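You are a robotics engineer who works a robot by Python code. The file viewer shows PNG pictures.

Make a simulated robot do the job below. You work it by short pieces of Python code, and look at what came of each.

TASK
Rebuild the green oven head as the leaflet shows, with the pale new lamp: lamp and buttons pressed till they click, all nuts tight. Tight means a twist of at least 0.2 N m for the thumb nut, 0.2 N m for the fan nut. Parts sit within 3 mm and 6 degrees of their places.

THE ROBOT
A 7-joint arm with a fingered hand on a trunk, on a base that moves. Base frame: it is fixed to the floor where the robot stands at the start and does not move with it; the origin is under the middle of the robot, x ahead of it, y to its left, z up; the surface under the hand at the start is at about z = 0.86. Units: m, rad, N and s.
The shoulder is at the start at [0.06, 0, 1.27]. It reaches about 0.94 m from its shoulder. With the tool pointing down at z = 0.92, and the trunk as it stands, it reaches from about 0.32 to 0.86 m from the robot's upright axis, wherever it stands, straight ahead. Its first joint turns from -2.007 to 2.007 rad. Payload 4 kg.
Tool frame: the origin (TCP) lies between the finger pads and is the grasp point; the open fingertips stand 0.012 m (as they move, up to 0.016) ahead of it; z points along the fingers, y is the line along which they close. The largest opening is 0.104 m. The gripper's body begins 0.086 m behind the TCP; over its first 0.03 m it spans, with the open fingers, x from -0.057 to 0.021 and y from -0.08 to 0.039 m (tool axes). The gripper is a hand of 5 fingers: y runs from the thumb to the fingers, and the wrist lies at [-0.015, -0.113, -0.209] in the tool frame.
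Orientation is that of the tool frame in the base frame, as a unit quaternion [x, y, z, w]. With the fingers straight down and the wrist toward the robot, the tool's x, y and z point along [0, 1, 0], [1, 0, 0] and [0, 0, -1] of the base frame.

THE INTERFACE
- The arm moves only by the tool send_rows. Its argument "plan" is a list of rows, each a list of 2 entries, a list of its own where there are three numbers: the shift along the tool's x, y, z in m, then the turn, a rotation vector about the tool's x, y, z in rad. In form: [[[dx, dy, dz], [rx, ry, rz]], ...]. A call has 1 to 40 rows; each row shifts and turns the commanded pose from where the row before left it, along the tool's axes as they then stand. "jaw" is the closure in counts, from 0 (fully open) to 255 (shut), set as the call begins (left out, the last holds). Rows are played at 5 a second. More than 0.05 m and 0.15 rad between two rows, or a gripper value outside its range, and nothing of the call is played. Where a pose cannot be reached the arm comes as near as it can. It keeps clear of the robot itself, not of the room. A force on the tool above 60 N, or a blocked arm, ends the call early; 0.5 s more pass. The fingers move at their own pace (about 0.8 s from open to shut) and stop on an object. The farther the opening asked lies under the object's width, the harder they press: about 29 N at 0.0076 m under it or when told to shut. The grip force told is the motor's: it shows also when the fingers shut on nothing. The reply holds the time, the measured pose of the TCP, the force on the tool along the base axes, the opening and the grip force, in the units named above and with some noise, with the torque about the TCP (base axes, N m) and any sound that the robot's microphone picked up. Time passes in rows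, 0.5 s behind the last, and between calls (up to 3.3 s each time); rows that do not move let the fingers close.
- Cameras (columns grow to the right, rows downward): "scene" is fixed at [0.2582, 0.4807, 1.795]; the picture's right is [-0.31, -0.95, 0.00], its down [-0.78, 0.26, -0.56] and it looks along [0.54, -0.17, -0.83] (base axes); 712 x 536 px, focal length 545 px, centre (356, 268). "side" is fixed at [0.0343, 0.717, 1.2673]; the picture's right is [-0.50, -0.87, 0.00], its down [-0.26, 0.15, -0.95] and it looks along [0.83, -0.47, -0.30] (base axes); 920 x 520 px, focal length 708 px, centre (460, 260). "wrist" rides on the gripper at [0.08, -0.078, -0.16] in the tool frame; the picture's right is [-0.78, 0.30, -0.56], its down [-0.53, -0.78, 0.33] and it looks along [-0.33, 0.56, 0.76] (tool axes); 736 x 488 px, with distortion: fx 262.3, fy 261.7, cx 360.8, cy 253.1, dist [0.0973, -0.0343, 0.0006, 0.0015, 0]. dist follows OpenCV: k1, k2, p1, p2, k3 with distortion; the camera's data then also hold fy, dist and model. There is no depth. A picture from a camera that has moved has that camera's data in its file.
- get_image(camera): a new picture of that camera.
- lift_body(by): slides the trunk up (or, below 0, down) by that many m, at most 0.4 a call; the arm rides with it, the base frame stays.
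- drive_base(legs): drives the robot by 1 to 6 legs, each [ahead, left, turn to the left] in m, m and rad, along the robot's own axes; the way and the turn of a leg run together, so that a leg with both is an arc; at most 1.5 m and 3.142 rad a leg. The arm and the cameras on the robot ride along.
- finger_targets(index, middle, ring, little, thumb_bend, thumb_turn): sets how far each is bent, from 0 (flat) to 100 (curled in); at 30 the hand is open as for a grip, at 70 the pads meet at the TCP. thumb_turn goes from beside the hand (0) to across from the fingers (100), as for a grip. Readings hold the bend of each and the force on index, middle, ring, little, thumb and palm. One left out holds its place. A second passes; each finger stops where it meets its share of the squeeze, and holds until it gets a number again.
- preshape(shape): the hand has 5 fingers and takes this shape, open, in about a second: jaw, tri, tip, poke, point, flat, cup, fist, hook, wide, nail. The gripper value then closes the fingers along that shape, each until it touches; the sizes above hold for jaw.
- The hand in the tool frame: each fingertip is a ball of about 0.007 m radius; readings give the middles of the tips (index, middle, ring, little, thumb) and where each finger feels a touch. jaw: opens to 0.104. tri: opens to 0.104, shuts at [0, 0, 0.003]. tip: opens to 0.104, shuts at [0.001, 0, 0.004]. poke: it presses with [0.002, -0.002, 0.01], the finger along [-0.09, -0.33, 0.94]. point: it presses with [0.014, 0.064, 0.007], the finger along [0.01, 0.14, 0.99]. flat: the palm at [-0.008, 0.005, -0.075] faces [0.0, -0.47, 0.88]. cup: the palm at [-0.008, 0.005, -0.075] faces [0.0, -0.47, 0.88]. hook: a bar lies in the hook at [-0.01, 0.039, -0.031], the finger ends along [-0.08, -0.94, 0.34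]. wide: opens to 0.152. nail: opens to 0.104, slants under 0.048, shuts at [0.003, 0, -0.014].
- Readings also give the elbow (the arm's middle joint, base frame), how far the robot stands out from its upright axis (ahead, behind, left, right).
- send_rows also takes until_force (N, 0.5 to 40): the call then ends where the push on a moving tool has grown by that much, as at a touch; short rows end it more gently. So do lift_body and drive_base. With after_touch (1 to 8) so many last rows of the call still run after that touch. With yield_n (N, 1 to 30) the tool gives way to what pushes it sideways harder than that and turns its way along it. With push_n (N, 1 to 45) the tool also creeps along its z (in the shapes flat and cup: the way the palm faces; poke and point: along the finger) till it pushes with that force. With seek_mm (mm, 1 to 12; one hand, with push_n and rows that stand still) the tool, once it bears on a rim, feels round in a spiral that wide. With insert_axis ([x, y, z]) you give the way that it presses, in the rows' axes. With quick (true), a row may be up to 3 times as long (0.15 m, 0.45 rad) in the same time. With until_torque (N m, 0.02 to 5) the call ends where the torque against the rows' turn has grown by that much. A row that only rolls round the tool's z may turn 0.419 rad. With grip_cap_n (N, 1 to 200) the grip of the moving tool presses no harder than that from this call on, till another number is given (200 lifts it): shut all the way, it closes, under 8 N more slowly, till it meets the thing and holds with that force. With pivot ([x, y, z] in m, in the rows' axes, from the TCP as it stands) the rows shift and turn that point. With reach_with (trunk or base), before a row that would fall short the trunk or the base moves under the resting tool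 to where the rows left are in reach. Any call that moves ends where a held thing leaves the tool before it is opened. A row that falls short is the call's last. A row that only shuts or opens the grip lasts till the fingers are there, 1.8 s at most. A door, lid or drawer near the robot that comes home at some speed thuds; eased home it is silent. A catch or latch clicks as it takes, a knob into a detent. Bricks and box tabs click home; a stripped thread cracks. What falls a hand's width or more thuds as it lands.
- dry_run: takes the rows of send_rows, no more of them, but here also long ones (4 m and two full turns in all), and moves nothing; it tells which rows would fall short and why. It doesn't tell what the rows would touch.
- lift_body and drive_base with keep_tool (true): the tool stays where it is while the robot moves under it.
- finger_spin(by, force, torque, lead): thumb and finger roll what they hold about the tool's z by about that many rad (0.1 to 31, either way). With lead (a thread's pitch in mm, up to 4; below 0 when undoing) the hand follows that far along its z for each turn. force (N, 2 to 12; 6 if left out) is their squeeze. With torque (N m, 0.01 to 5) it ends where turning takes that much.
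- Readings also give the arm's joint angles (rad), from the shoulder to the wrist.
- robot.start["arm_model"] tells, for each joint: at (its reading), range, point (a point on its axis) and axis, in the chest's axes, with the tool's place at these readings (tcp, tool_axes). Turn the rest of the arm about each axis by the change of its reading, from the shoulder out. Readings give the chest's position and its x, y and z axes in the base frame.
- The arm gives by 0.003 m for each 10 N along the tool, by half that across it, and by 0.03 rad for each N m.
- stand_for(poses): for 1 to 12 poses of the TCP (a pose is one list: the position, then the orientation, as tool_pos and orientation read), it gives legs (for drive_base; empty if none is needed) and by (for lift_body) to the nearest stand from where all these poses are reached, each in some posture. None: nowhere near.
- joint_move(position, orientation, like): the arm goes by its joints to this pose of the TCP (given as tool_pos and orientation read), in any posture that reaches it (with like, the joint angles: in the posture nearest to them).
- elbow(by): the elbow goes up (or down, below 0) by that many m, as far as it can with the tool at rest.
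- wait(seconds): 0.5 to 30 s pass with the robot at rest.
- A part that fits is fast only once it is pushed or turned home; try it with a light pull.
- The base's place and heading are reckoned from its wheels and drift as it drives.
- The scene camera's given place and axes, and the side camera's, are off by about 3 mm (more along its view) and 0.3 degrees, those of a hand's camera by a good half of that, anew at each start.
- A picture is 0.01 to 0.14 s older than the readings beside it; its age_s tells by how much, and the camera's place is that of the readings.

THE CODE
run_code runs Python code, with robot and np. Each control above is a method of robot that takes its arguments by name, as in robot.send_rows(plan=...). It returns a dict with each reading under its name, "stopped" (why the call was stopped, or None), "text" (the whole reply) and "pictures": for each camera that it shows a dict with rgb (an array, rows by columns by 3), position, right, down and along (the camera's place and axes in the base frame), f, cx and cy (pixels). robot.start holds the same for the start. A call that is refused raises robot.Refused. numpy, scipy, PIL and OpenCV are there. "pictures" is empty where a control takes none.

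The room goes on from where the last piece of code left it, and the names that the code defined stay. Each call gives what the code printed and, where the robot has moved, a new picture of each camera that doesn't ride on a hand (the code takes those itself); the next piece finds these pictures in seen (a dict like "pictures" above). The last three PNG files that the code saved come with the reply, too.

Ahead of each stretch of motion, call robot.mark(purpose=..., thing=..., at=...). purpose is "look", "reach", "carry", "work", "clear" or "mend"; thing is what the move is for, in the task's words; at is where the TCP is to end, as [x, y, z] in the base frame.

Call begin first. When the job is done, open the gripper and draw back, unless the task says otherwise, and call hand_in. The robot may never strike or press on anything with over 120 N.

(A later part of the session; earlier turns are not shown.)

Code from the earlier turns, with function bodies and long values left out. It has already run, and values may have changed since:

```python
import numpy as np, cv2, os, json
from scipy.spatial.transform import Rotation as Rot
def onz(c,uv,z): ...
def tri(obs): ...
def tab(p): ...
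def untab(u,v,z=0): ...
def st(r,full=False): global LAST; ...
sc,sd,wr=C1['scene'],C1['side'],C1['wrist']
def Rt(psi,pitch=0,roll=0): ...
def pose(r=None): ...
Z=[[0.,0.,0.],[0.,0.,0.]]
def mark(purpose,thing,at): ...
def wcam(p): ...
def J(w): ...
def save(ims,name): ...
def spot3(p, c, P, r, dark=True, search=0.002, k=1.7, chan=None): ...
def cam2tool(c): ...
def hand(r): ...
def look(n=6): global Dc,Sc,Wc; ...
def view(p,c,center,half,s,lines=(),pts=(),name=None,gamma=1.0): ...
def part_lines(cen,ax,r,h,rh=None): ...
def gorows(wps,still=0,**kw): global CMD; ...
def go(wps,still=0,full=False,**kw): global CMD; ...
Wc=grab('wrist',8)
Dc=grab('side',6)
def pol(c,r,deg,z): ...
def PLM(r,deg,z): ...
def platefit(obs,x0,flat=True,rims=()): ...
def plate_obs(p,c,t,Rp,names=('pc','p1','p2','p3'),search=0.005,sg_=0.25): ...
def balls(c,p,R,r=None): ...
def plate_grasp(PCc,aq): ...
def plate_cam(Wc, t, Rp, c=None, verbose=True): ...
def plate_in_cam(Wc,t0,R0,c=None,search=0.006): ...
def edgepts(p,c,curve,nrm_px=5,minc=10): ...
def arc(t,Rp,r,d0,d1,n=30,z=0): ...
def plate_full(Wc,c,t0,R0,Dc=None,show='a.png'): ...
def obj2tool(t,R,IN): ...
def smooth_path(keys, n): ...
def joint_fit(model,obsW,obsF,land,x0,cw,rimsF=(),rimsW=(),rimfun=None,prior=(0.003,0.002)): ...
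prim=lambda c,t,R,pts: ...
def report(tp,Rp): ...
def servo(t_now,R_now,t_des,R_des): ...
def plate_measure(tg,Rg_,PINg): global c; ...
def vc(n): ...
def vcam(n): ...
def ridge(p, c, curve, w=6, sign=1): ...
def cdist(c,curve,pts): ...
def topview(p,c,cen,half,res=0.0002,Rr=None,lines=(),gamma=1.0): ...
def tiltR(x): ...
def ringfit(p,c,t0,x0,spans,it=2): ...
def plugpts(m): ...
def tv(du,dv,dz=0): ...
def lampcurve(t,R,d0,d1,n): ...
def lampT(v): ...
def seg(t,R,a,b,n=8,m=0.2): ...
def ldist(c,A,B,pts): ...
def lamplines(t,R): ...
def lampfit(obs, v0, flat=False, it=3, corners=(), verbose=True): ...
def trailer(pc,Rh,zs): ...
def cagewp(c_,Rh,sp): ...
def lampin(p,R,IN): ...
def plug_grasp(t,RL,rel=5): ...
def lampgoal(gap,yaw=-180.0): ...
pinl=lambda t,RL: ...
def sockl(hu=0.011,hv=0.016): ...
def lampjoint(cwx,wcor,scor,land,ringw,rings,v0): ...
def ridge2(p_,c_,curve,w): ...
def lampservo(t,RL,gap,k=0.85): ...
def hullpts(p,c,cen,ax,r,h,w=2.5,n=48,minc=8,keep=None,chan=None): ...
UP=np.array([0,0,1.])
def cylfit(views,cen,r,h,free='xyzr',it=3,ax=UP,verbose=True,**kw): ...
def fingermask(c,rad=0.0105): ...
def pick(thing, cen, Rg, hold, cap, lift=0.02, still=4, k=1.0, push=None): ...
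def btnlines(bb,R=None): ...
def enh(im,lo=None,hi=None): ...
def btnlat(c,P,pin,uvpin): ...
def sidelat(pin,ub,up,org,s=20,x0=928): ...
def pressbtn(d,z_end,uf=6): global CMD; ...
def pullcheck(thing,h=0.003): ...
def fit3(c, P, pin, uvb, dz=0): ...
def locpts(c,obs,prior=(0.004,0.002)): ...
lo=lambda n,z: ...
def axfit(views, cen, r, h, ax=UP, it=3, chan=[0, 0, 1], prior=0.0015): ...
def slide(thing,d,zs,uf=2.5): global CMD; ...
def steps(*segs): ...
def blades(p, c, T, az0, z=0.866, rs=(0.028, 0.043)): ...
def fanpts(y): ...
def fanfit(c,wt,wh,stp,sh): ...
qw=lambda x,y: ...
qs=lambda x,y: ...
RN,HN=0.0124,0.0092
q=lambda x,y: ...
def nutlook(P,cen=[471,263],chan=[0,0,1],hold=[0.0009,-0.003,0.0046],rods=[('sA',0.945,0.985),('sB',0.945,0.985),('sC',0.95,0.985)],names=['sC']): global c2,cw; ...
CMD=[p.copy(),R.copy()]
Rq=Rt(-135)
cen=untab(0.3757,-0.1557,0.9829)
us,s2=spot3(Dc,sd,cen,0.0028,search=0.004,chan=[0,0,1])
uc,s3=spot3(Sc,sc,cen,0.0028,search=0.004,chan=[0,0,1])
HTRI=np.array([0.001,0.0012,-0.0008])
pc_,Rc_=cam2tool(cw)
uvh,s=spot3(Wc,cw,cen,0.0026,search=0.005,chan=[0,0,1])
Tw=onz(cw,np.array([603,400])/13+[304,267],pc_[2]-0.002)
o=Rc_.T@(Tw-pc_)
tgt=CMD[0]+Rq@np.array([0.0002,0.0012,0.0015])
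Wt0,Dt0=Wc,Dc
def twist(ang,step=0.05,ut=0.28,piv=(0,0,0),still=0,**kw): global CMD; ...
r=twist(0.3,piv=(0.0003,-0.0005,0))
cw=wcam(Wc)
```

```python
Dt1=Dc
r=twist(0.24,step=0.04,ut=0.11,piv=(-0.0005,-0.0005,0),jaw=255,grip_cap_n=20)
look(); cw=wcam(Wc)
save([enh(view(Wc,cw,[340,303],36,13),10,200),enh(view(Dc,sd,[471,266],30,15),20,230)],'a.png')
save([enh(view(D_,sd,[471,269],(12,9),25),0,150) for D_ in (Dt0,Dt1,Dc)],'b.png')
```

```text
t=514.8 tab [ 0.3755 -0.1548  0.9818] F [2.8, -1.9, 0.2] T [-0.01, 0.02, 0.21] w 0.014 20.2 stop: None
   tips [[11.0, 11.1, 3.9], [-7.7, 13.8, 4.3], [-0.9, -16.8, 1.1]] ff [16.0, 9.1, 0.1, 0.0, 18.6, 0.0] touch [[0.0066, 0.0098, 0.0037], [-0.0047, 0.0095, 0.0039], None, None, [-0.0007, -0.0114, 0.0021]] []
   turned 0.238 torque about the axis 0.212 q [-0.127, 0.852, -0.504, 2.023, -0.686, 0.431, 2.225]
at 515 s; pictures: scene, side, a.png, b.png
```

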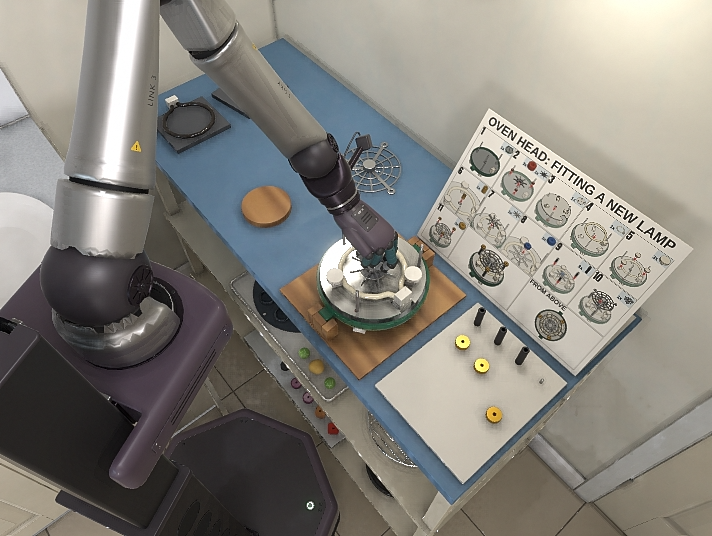

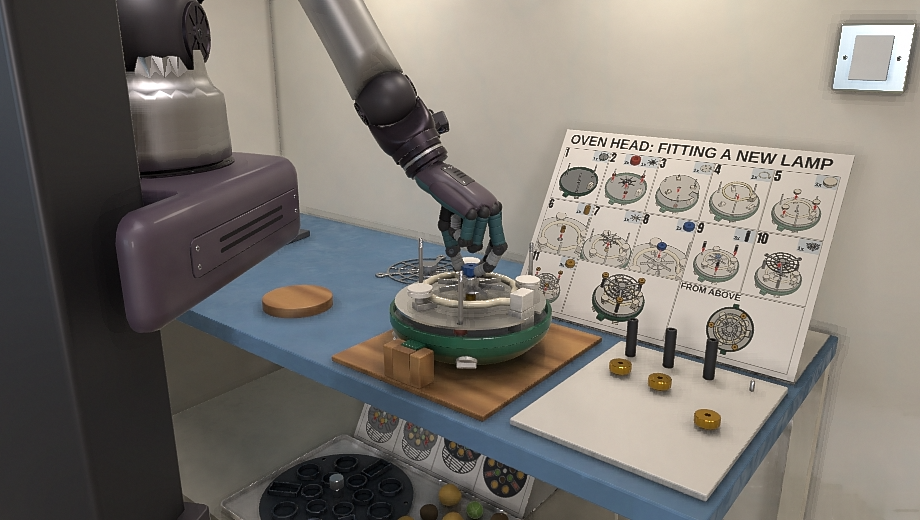

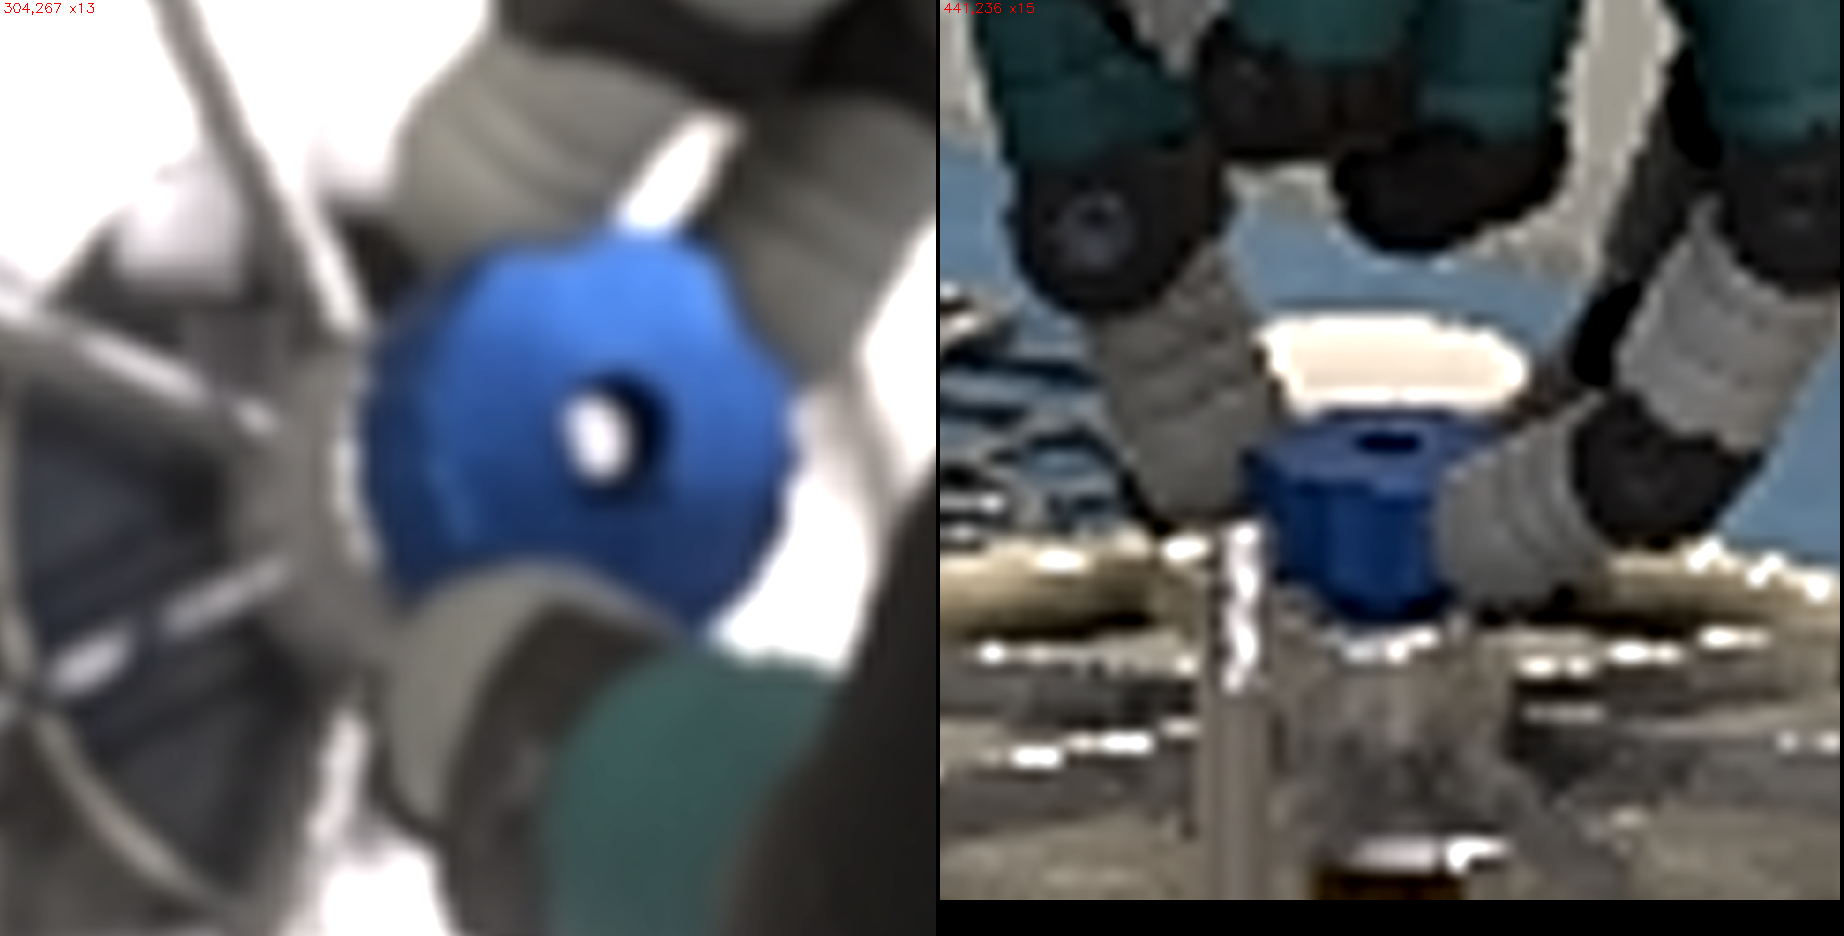

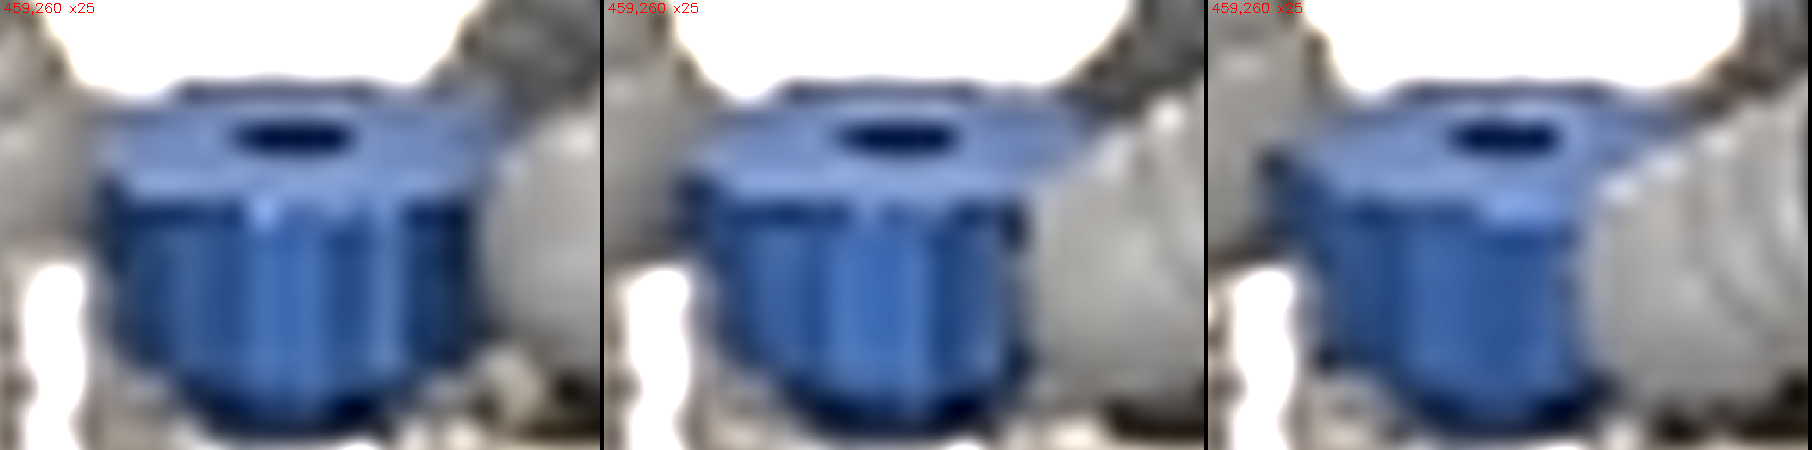

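```python
Dt2=Dc
r=twist(0.44,step=0.04,ut=0.09,piv=(-0.0003,-0.0008,0))
look(); cw=wcam(Wc)
save([enh(view(Wc,cw,[340,303],36,13),10,200),enh(view(Dc,sd,[471,266],30,15),20,230)],'a.png')
save([enh(view(D_,sd,[471,269],(12,9),25),0,150) for D_ in (Dt1,Dt2,Dc)],'b.png')
```

```text
t=517.8 tab [ 0.3747 -0.1565  0.9812] F [0.6, -4.8, -0.2] T [0.02, 0.06, 0.09] w 0.0141 19.9 stop: stopped in row 9: the torque grew by the amount asked; the commanded pose is now the measured one
   tips [[8.8, 9.5, 3.7], [-9.7, 13.2, 4.2], [10.3, -12.3, 0.9]] ff [12.1, 10.7, 0.1, 0.0, 13.4, 0.1] touch [[0.0062, 0.0088, 0.0041], [-0.0081, 0.009, 0.0045], None, None, [0.0077, -0.0078, 0.001]] []
   turned 0.306 torque about the axis 0.093 q [-0.063, 0.873, -0.44, 1.904, -0.48, 0.658, 2.271]
at 518 s; pictures: scene, side, a.png, b.png
```

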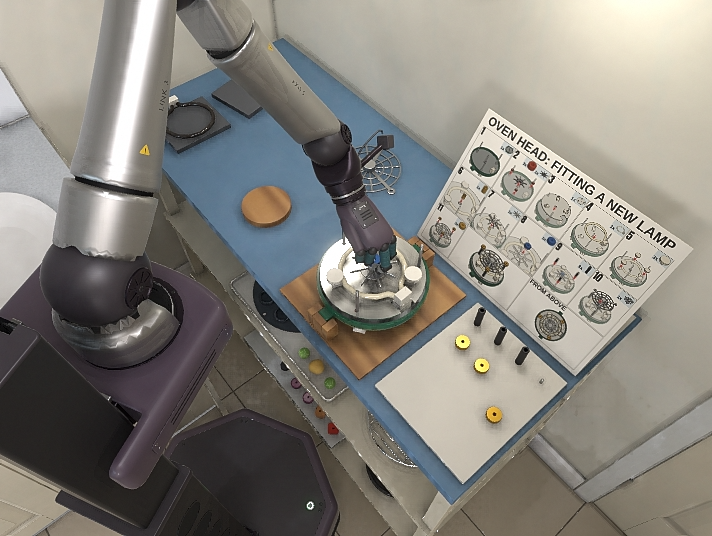

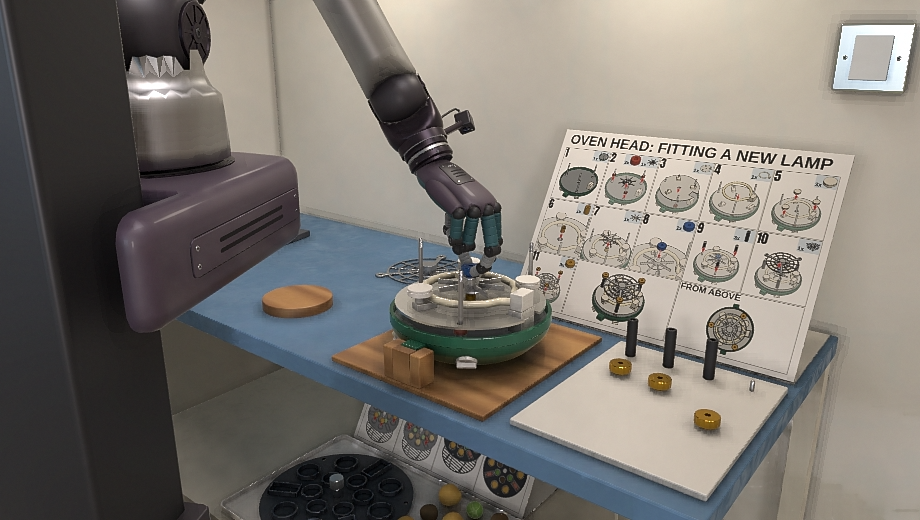

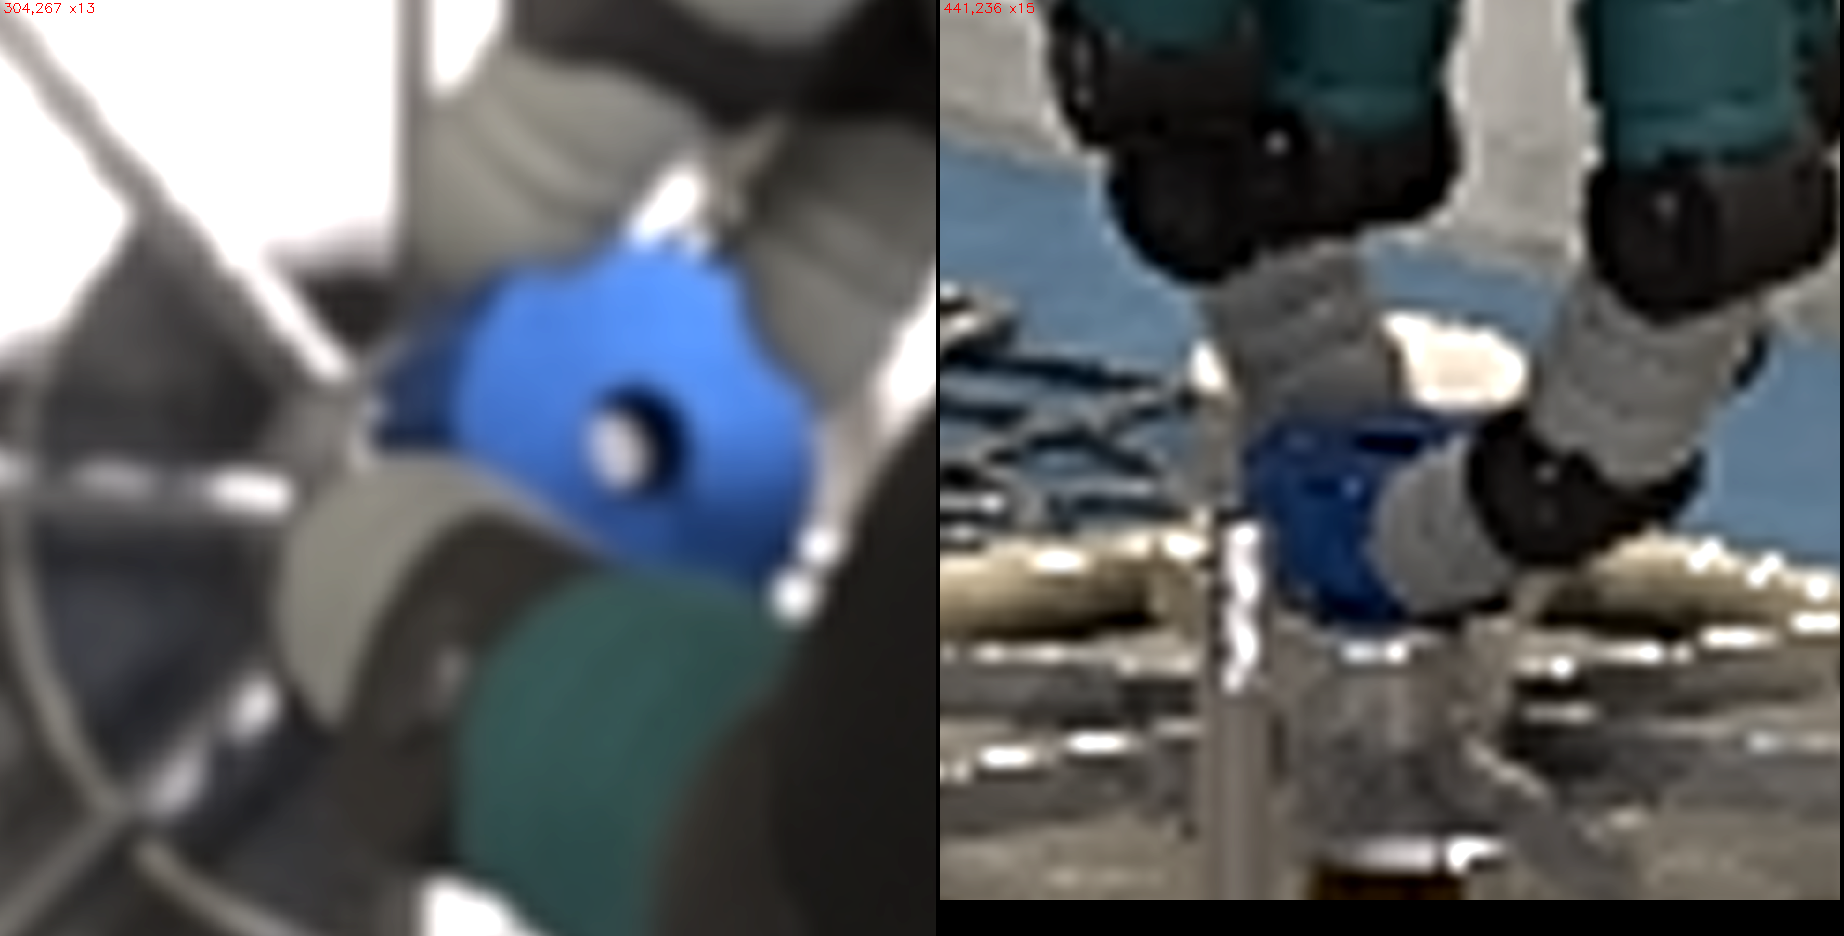

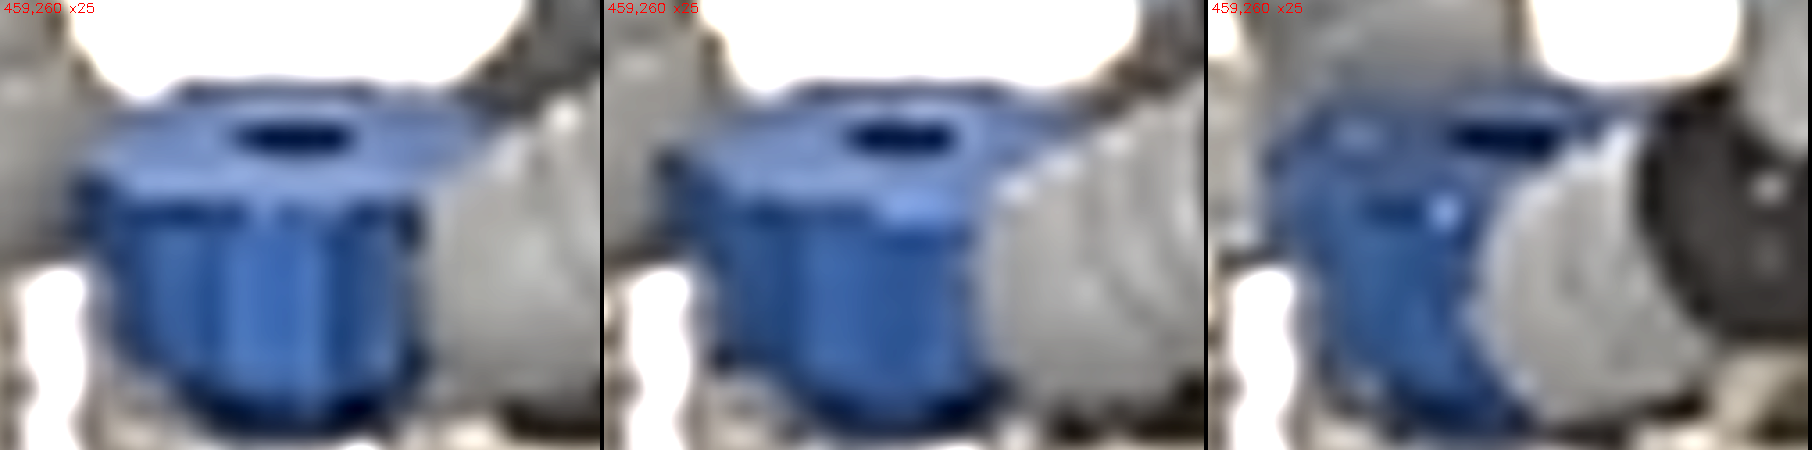

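```python
p,R=pose(); CMD=[p.copy(),R.copy()]
r=st(robot.send_rows(plan=[Z]*2,jaw=J(0.033))); hand(r)
look(); cw=wcam(Wc); pc_,Rc_=cam2tool(cw)
x,D=cylfit([(Wc,cw,3.5)],cen-[0,0,HN/2],RN,HN,free='xy',chan=[1,0,-1]); print(Rc_.T@(x[:3]-pc_))
save([enh(view(Wc,cw,[340,303],36,13,part_lines(x[:3],UP,RN,HN)),10,200),enh(view(Dc,sd,[471,266],30,15),20,230)],'a.png'); Dt3=Dc
```

```text
t=519.8 tab [ 0.3751 -0.1563  0.9815] F [0.2, 0.6, -0.2] T [0.0, 0.02, -0.01] w 0.0328 0.1 stop: None
   tips [[9.0, 23.5, 4.4], [-7.8, 23.5, 3.4], [0.5, -24.5, 4.0]] ff [0.0, 0.0, 0.0, 0.0, 0.0, 0.0] touch None []
   cyl [ 0.3752 -0.155   0.9783] r,h [12.4  9.2] rms 0.44 [45]
[-0.0012 -0.0001  0.0048]
at 520 s; pictures: scene, side, a.png
```

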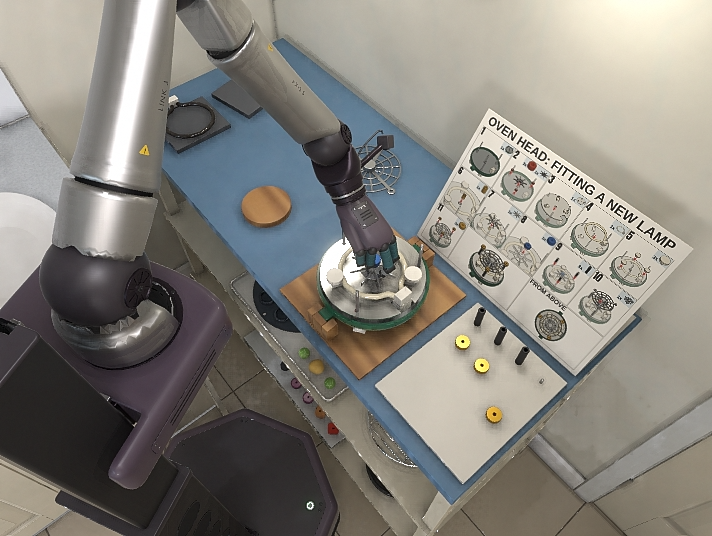

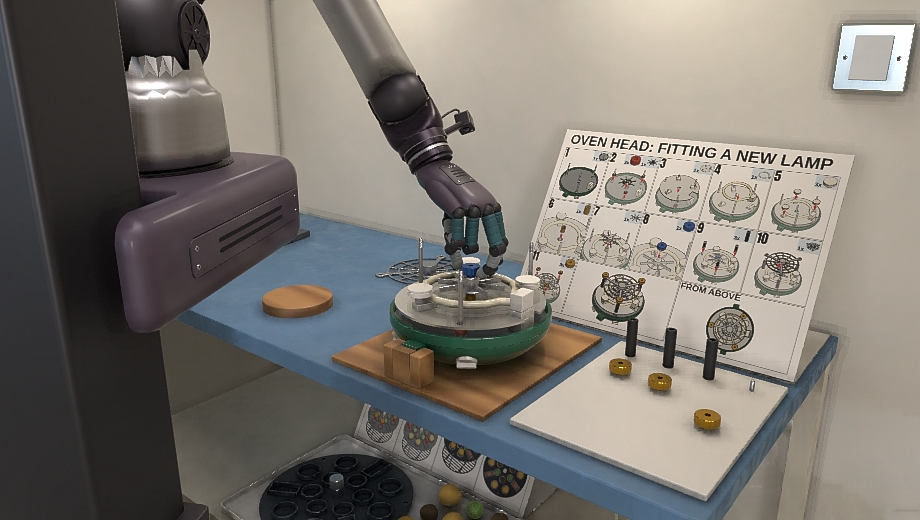

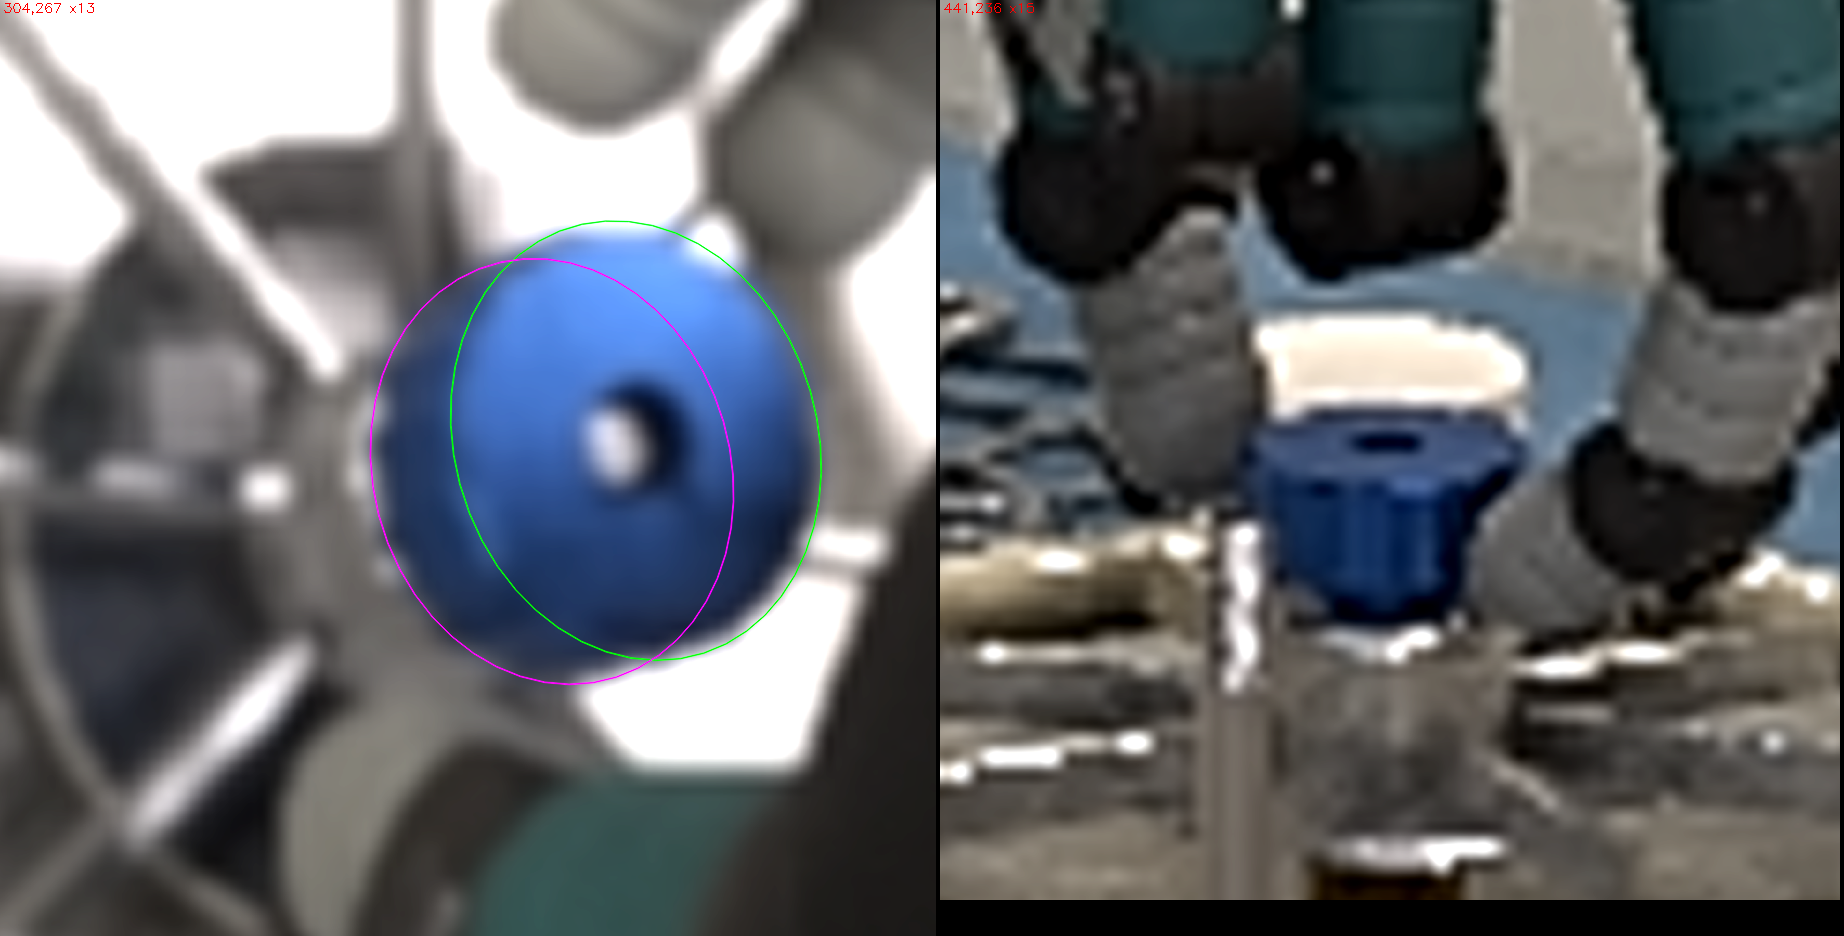

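```python
r=gorows([(CMD[0]+CMD[1]@np.array([-0.0013,-0.0004,-0.0005]),None)])
r=st(robot.send_rows(plan=[Z]*3,jaw=255,grip_cap_n=17)); hand(r)
look(3); Dt3=Dc; Wt3=Wc
r=twist(0.36,step=0.04,ut=0.27,piv=(-0.0005,-0.0005,0))
look(); cw=wcam(Wc)
save([enh(view(Wt3,cw,[340,303],36,13),10,200),enh(view(Wc,cw,[340,303],36,13),10,200)],'a.png')
save([enh(view(D_,sd,[471,269],(12,9),25),0,150) for D_ in (Dt3,Dc)],'b.png')
```

```text
t=520.4 tab [ 0.3769 -0.1544  0.9846] F [0.1, 0.3, 0.1] T [-0.02, 0.03, -0.03] w 0.0328 0.1 stop: None
   err mm [1.2 1.3 2.9] rot [-0.002  0.001  0.003] q [-0.07, 0.871, -0.442, 1.911, -0.478, 0.658, 2.272] []
t=522.0 tab [ 0.3767 -0.154   0.9845] F [-0.2, 0.8, -0.9] T [-0.04, 0.01, 0.03] w 0.0153 13.3 stop: None
   tips [[8.4, 16.0, 4.2], [-9.4, 14.0, 3.5], [0.1, -16.3, 3.2]] ff [7.2, 5.6, 0.0, 0.0, 11.9, 0.0] touch [[0.0075, 0.0121, 0.0037], [-0.0055, 0.0102, 0.004], None, None, [0.0011, -0.0108, 0.0028]] []
t=525.2 tab [ 0.3793 -0.1519  0.9824] F [0.9, 4.5, 0.3] T [0.01, -0.02, 0.18] w 0.0132 17.4 stop: None
   tips [[10.4, 16.1, 3.5], [-9.2, 11.9, 2.8], [-1.7, -15.4, 3.5]] ff [13.0, 7.5, 0.1, 0.0, 18.1, 0.0] touch [[0.0079, 0.0114, 0.0034], [-0.0045, 0.0091, 0.006], None, None, [0.0015, -0.0106, 0.0032]] []
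   turned 0.358 torque about the axis 0.178 q [-0.002, 0.911, -0.412, 1.778, -0.265, 0.885, 2.361]
at 525 s; pictures: scene, side, a.png, b.png
```

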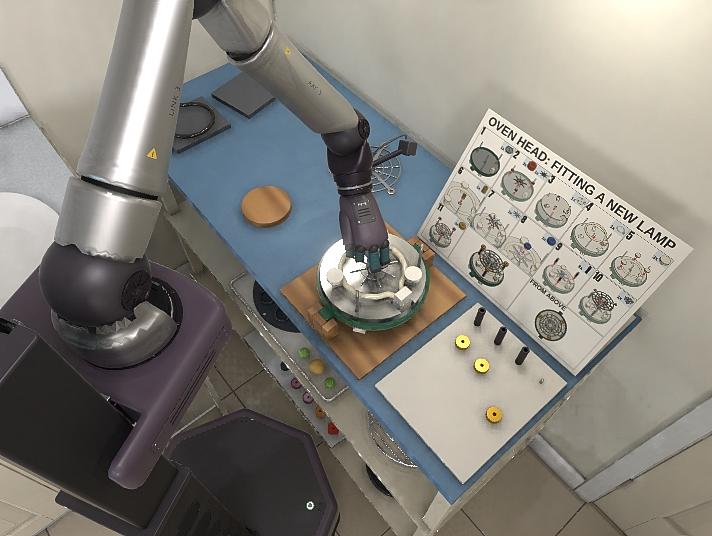

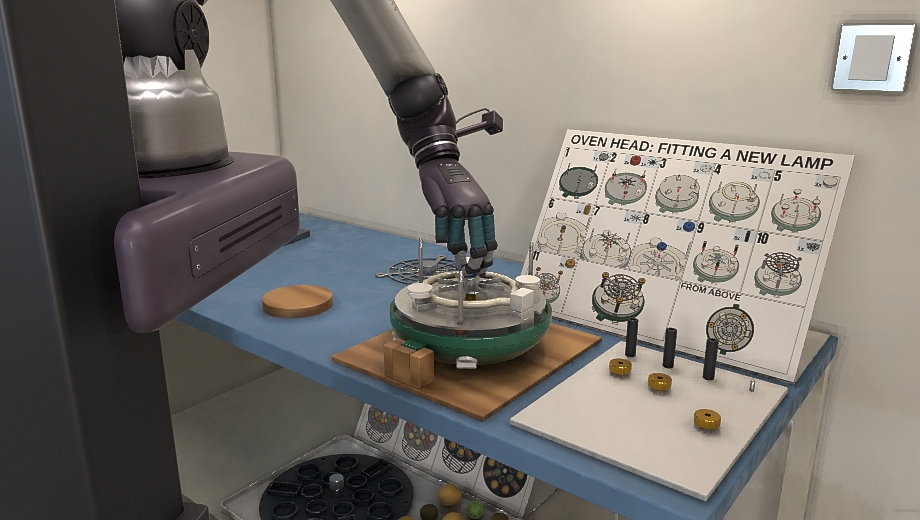

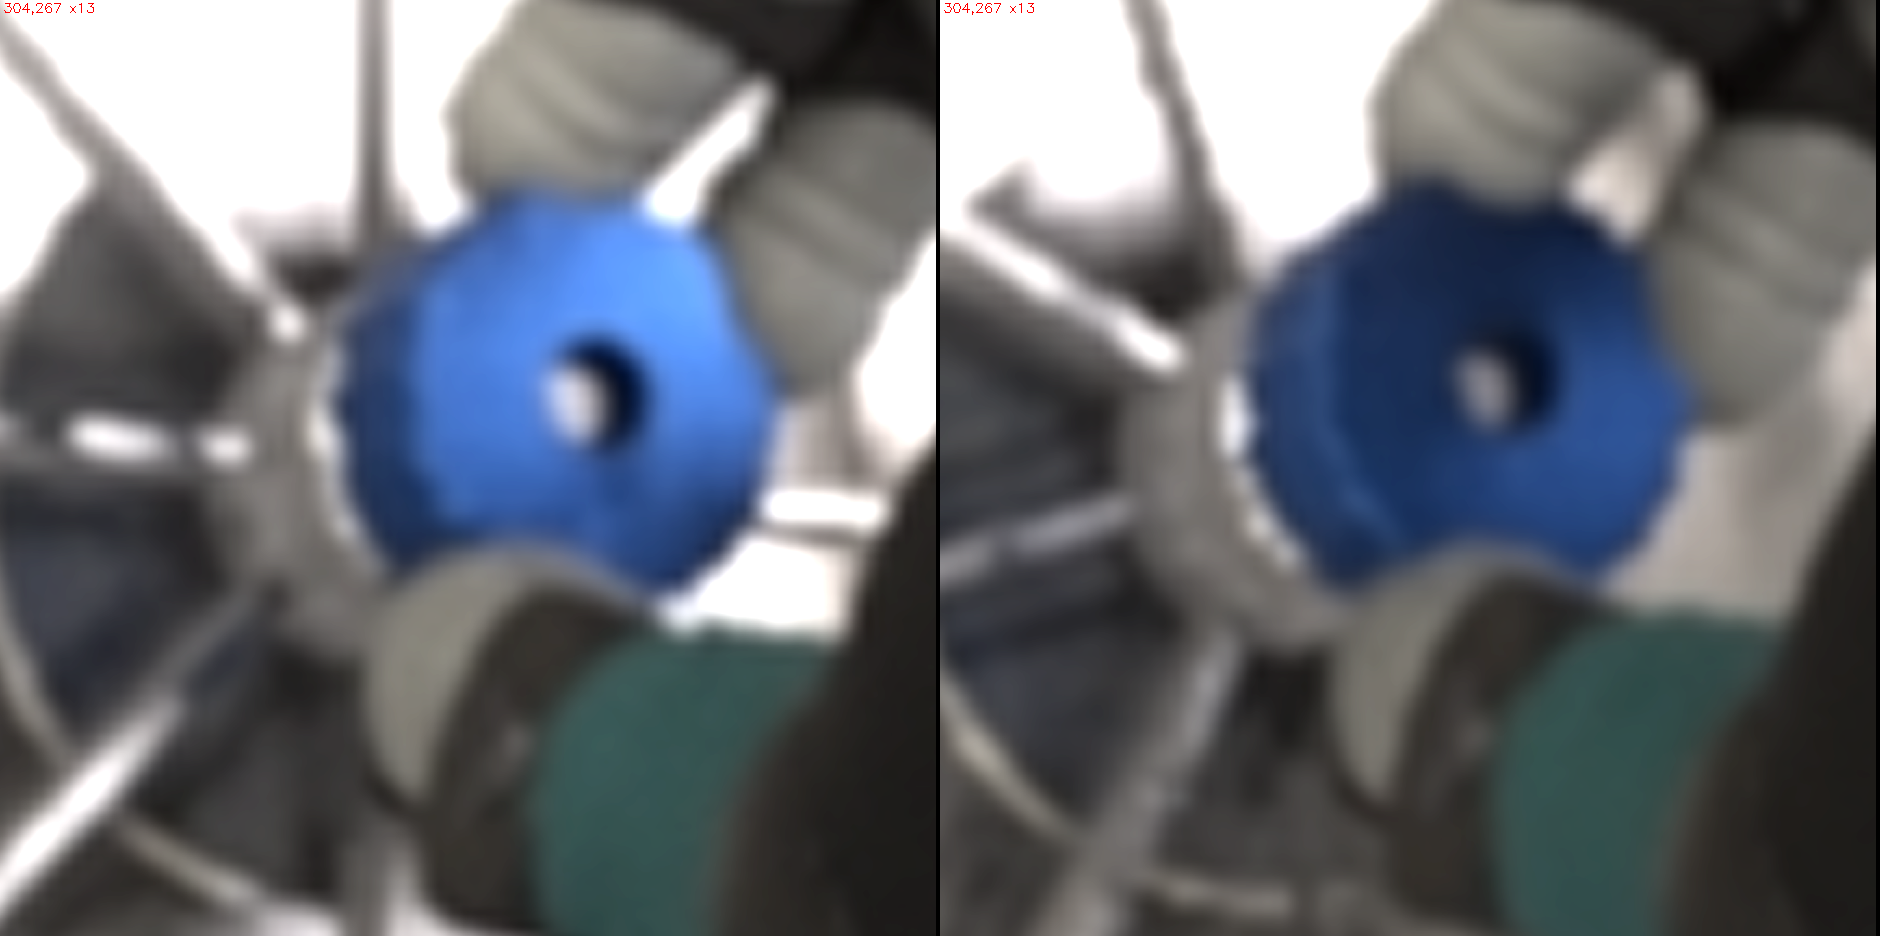

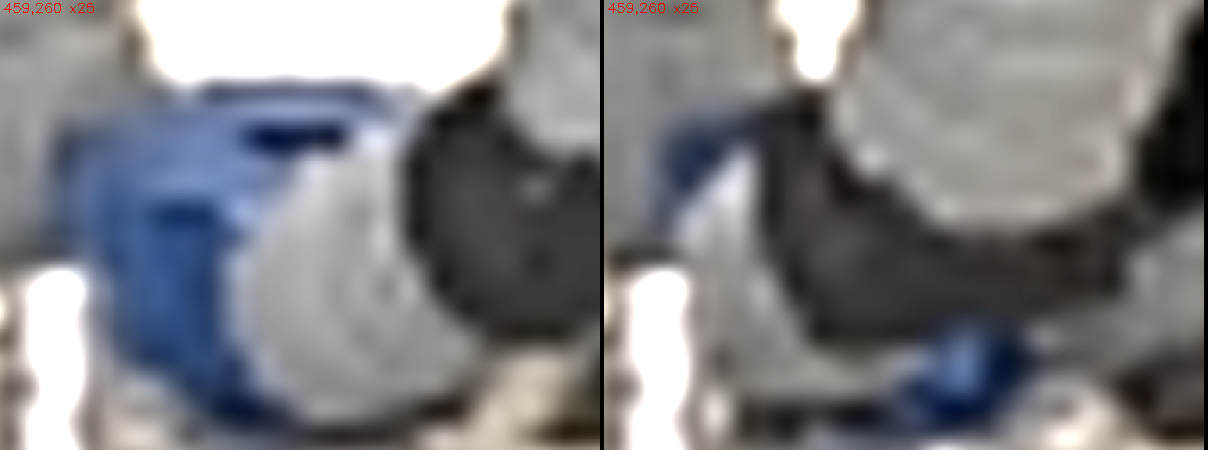

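```python
Rq=Rt(-150)
p,R=pose(); print(tab(p),tab(CMD[0]))
tgt=untab(0.3765,-0.1545,0.9825)
CMD=[CMD[0],CMD[1]]
mark('mend','blue fan nut',tgt)
r=st(robot.send_rows(plan=[Z]*1,jaw=J(0.038)))
CMD=list(pose())
r=go([(tgt,Rq)],still=1,wmax=0.14); hand(r)
look(); cw=wcam(Wc); pc_,Rc_=cam2tool(cw)
x,D=cylfit([(Wc,cw,3.5)],cen-[0,0,HN/2],RN,HN,free='xy',chan=[1,0,-1]); print(Rc_.T@(x[:3]-pc_))
save([enh(view(Wc,cw,[340,303],36,13,part_lines(x[:3],UP,RN,HN)),10,200),enh(view(Dc,sd,[471,266],30,15),20,230)],'a.png'); Dt4=Dc
```

```text
[ 0.3793 -0.1519  0.9824] [ 0.3751 -0.155   0.9817]
t=526.8 tab [ 0.3784 -0.1522  0.9847] F [-0.2, -0.3, 0.8] T [-0.01, 0.01, 0.0] w 0.0384 0.1 stop: None
t=529.0 tab [ 0.3768 -0.1551  0.9813] F [0.1, -0.4, 0.2] T [-0.02, -0.02, -0.05] w 0.0384 0.0 stop: None
   rows 8 err mm [ 0.5 -0.5 -1.2] rot [ 0.001  0.002 -0.003] q [-0.253, 0.902, -0.663, 2.108, -0.836, 0.173, 2.201] []
   tips [[8.6, 25.7, 4.4], [-8.6, 26.9, 2.9], [0.6, -26.2, 3.2]] ff [0.0, 0.0, 0.0, 0.1, 0.1, 0.0] touch None []
   cyl [ 0.3755 -0.1553  0.9783] r,h [12.4  9.2] rms 0.59 [44]
[-0.0005 -0.0005  0.0034]
at 529 s; pictures: scene, side, a.png
```

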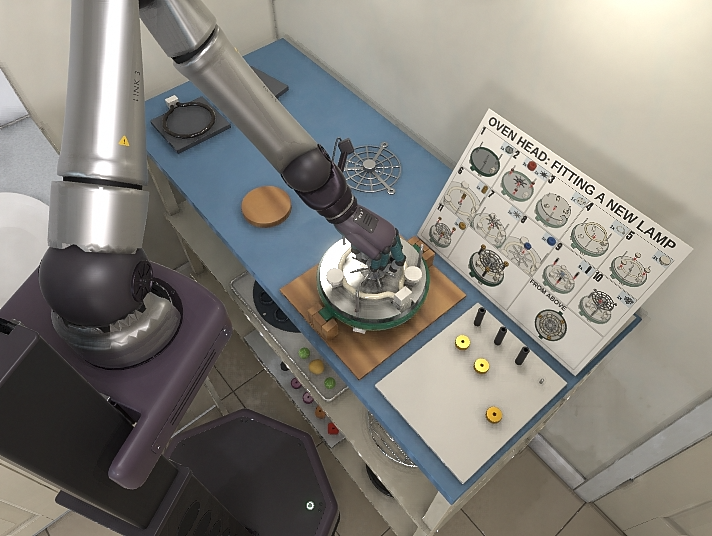

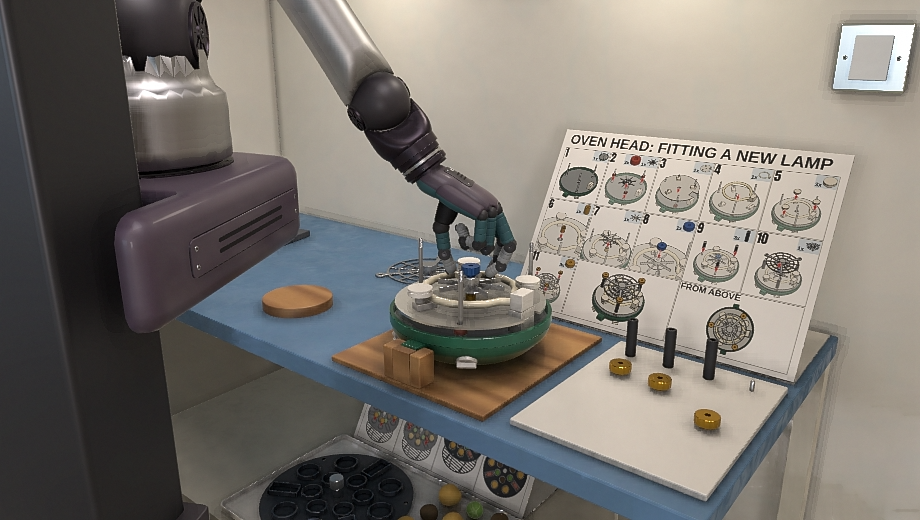

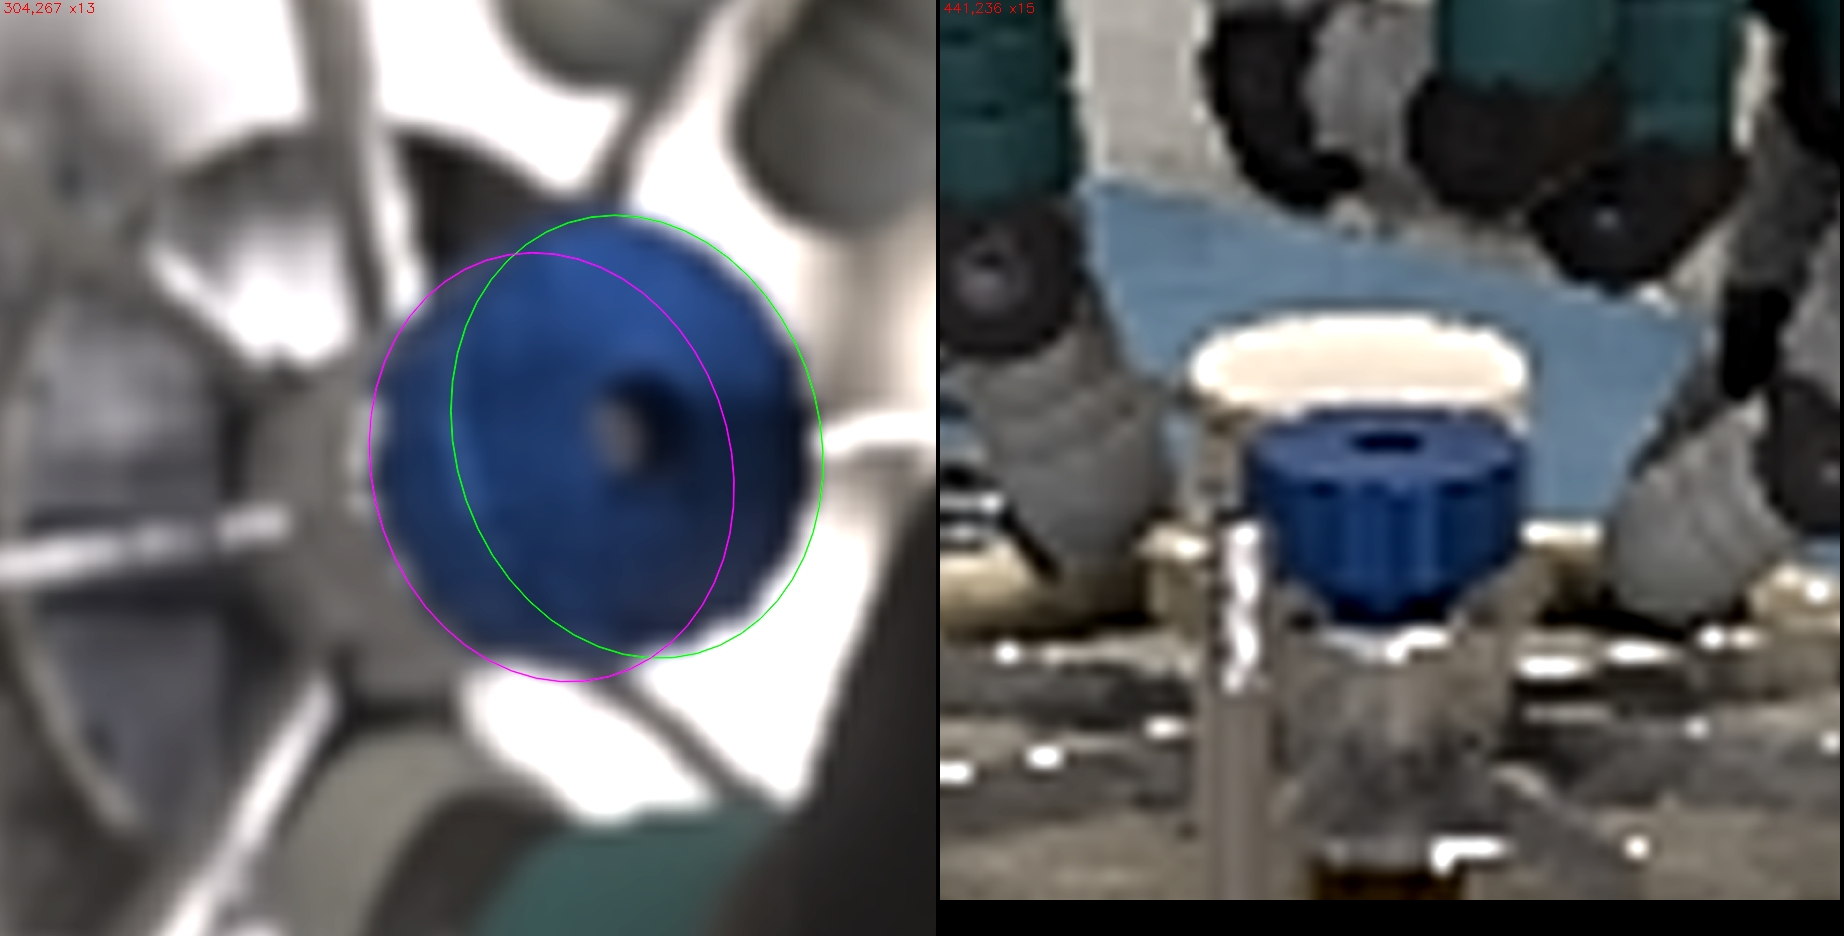

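```python
mark('work','blue fan nut',CMD[0])
r=st(robot.send_rows(plan=[Z]*3,jaw=255,grip_cap_n=20)); hand(r)
r=twist(0.55,step=0.11,ut=0.27,piv=(-0.0008,-0.0008,0))
look(3); cw=wcam(Wc)
save([enh(view(Wc,cw,[340,303],36,13),10,200),enh(view(Dc,sd,[471,266],30,15),20,230)],'a.png')
```

```text
t=530.8 tab [ 0.3761 -0.1563  0.9804] F [2.1, -2.5, 0.1] T [0.02, 0.0, -0.02] w 0.0129 19.8 stop: None
   tips [[10.5, 10.5, 5.0], [-9.8, 13.7, 3.0], [0.3, -17.2, 2.7]] ff [11.2, 8.9, 0.1, 0.1, 18.5, 0.0] touch [[0.0075, 0.008, 0.0047], [-0.008, 0.0091, 0.0032], None, None, [-0.0004, -0.012, 0.0036]] []
t=532.3 tab [ 0.3753 -0.1574  0.9812] F [4.5, -3.3, 0.0] T [-0.03, 0.02, 0.12] w 0.0116 20.0 stop: None
   tips [[10.3, 8.7, 3.4], [-7.6, 14.7, 4.6], [-4.6, -17.6, 2.0]] ff [15.4, 10.3, 0.0, 0.1, 19.7, 0.1] touch [[0.007, 0.0065, 0.004], [-0.0055, 0.0114, 0.0042], None, None, [-0.0042, -0.0119, 0.0019]] []
   turned 0.54 torque about the axis 0.126 q [-0.059, 0.874, -0.436, 1.909, -0.496, 0.644, 2.264]
at 532 s; pictures: scene, side, a.png
```

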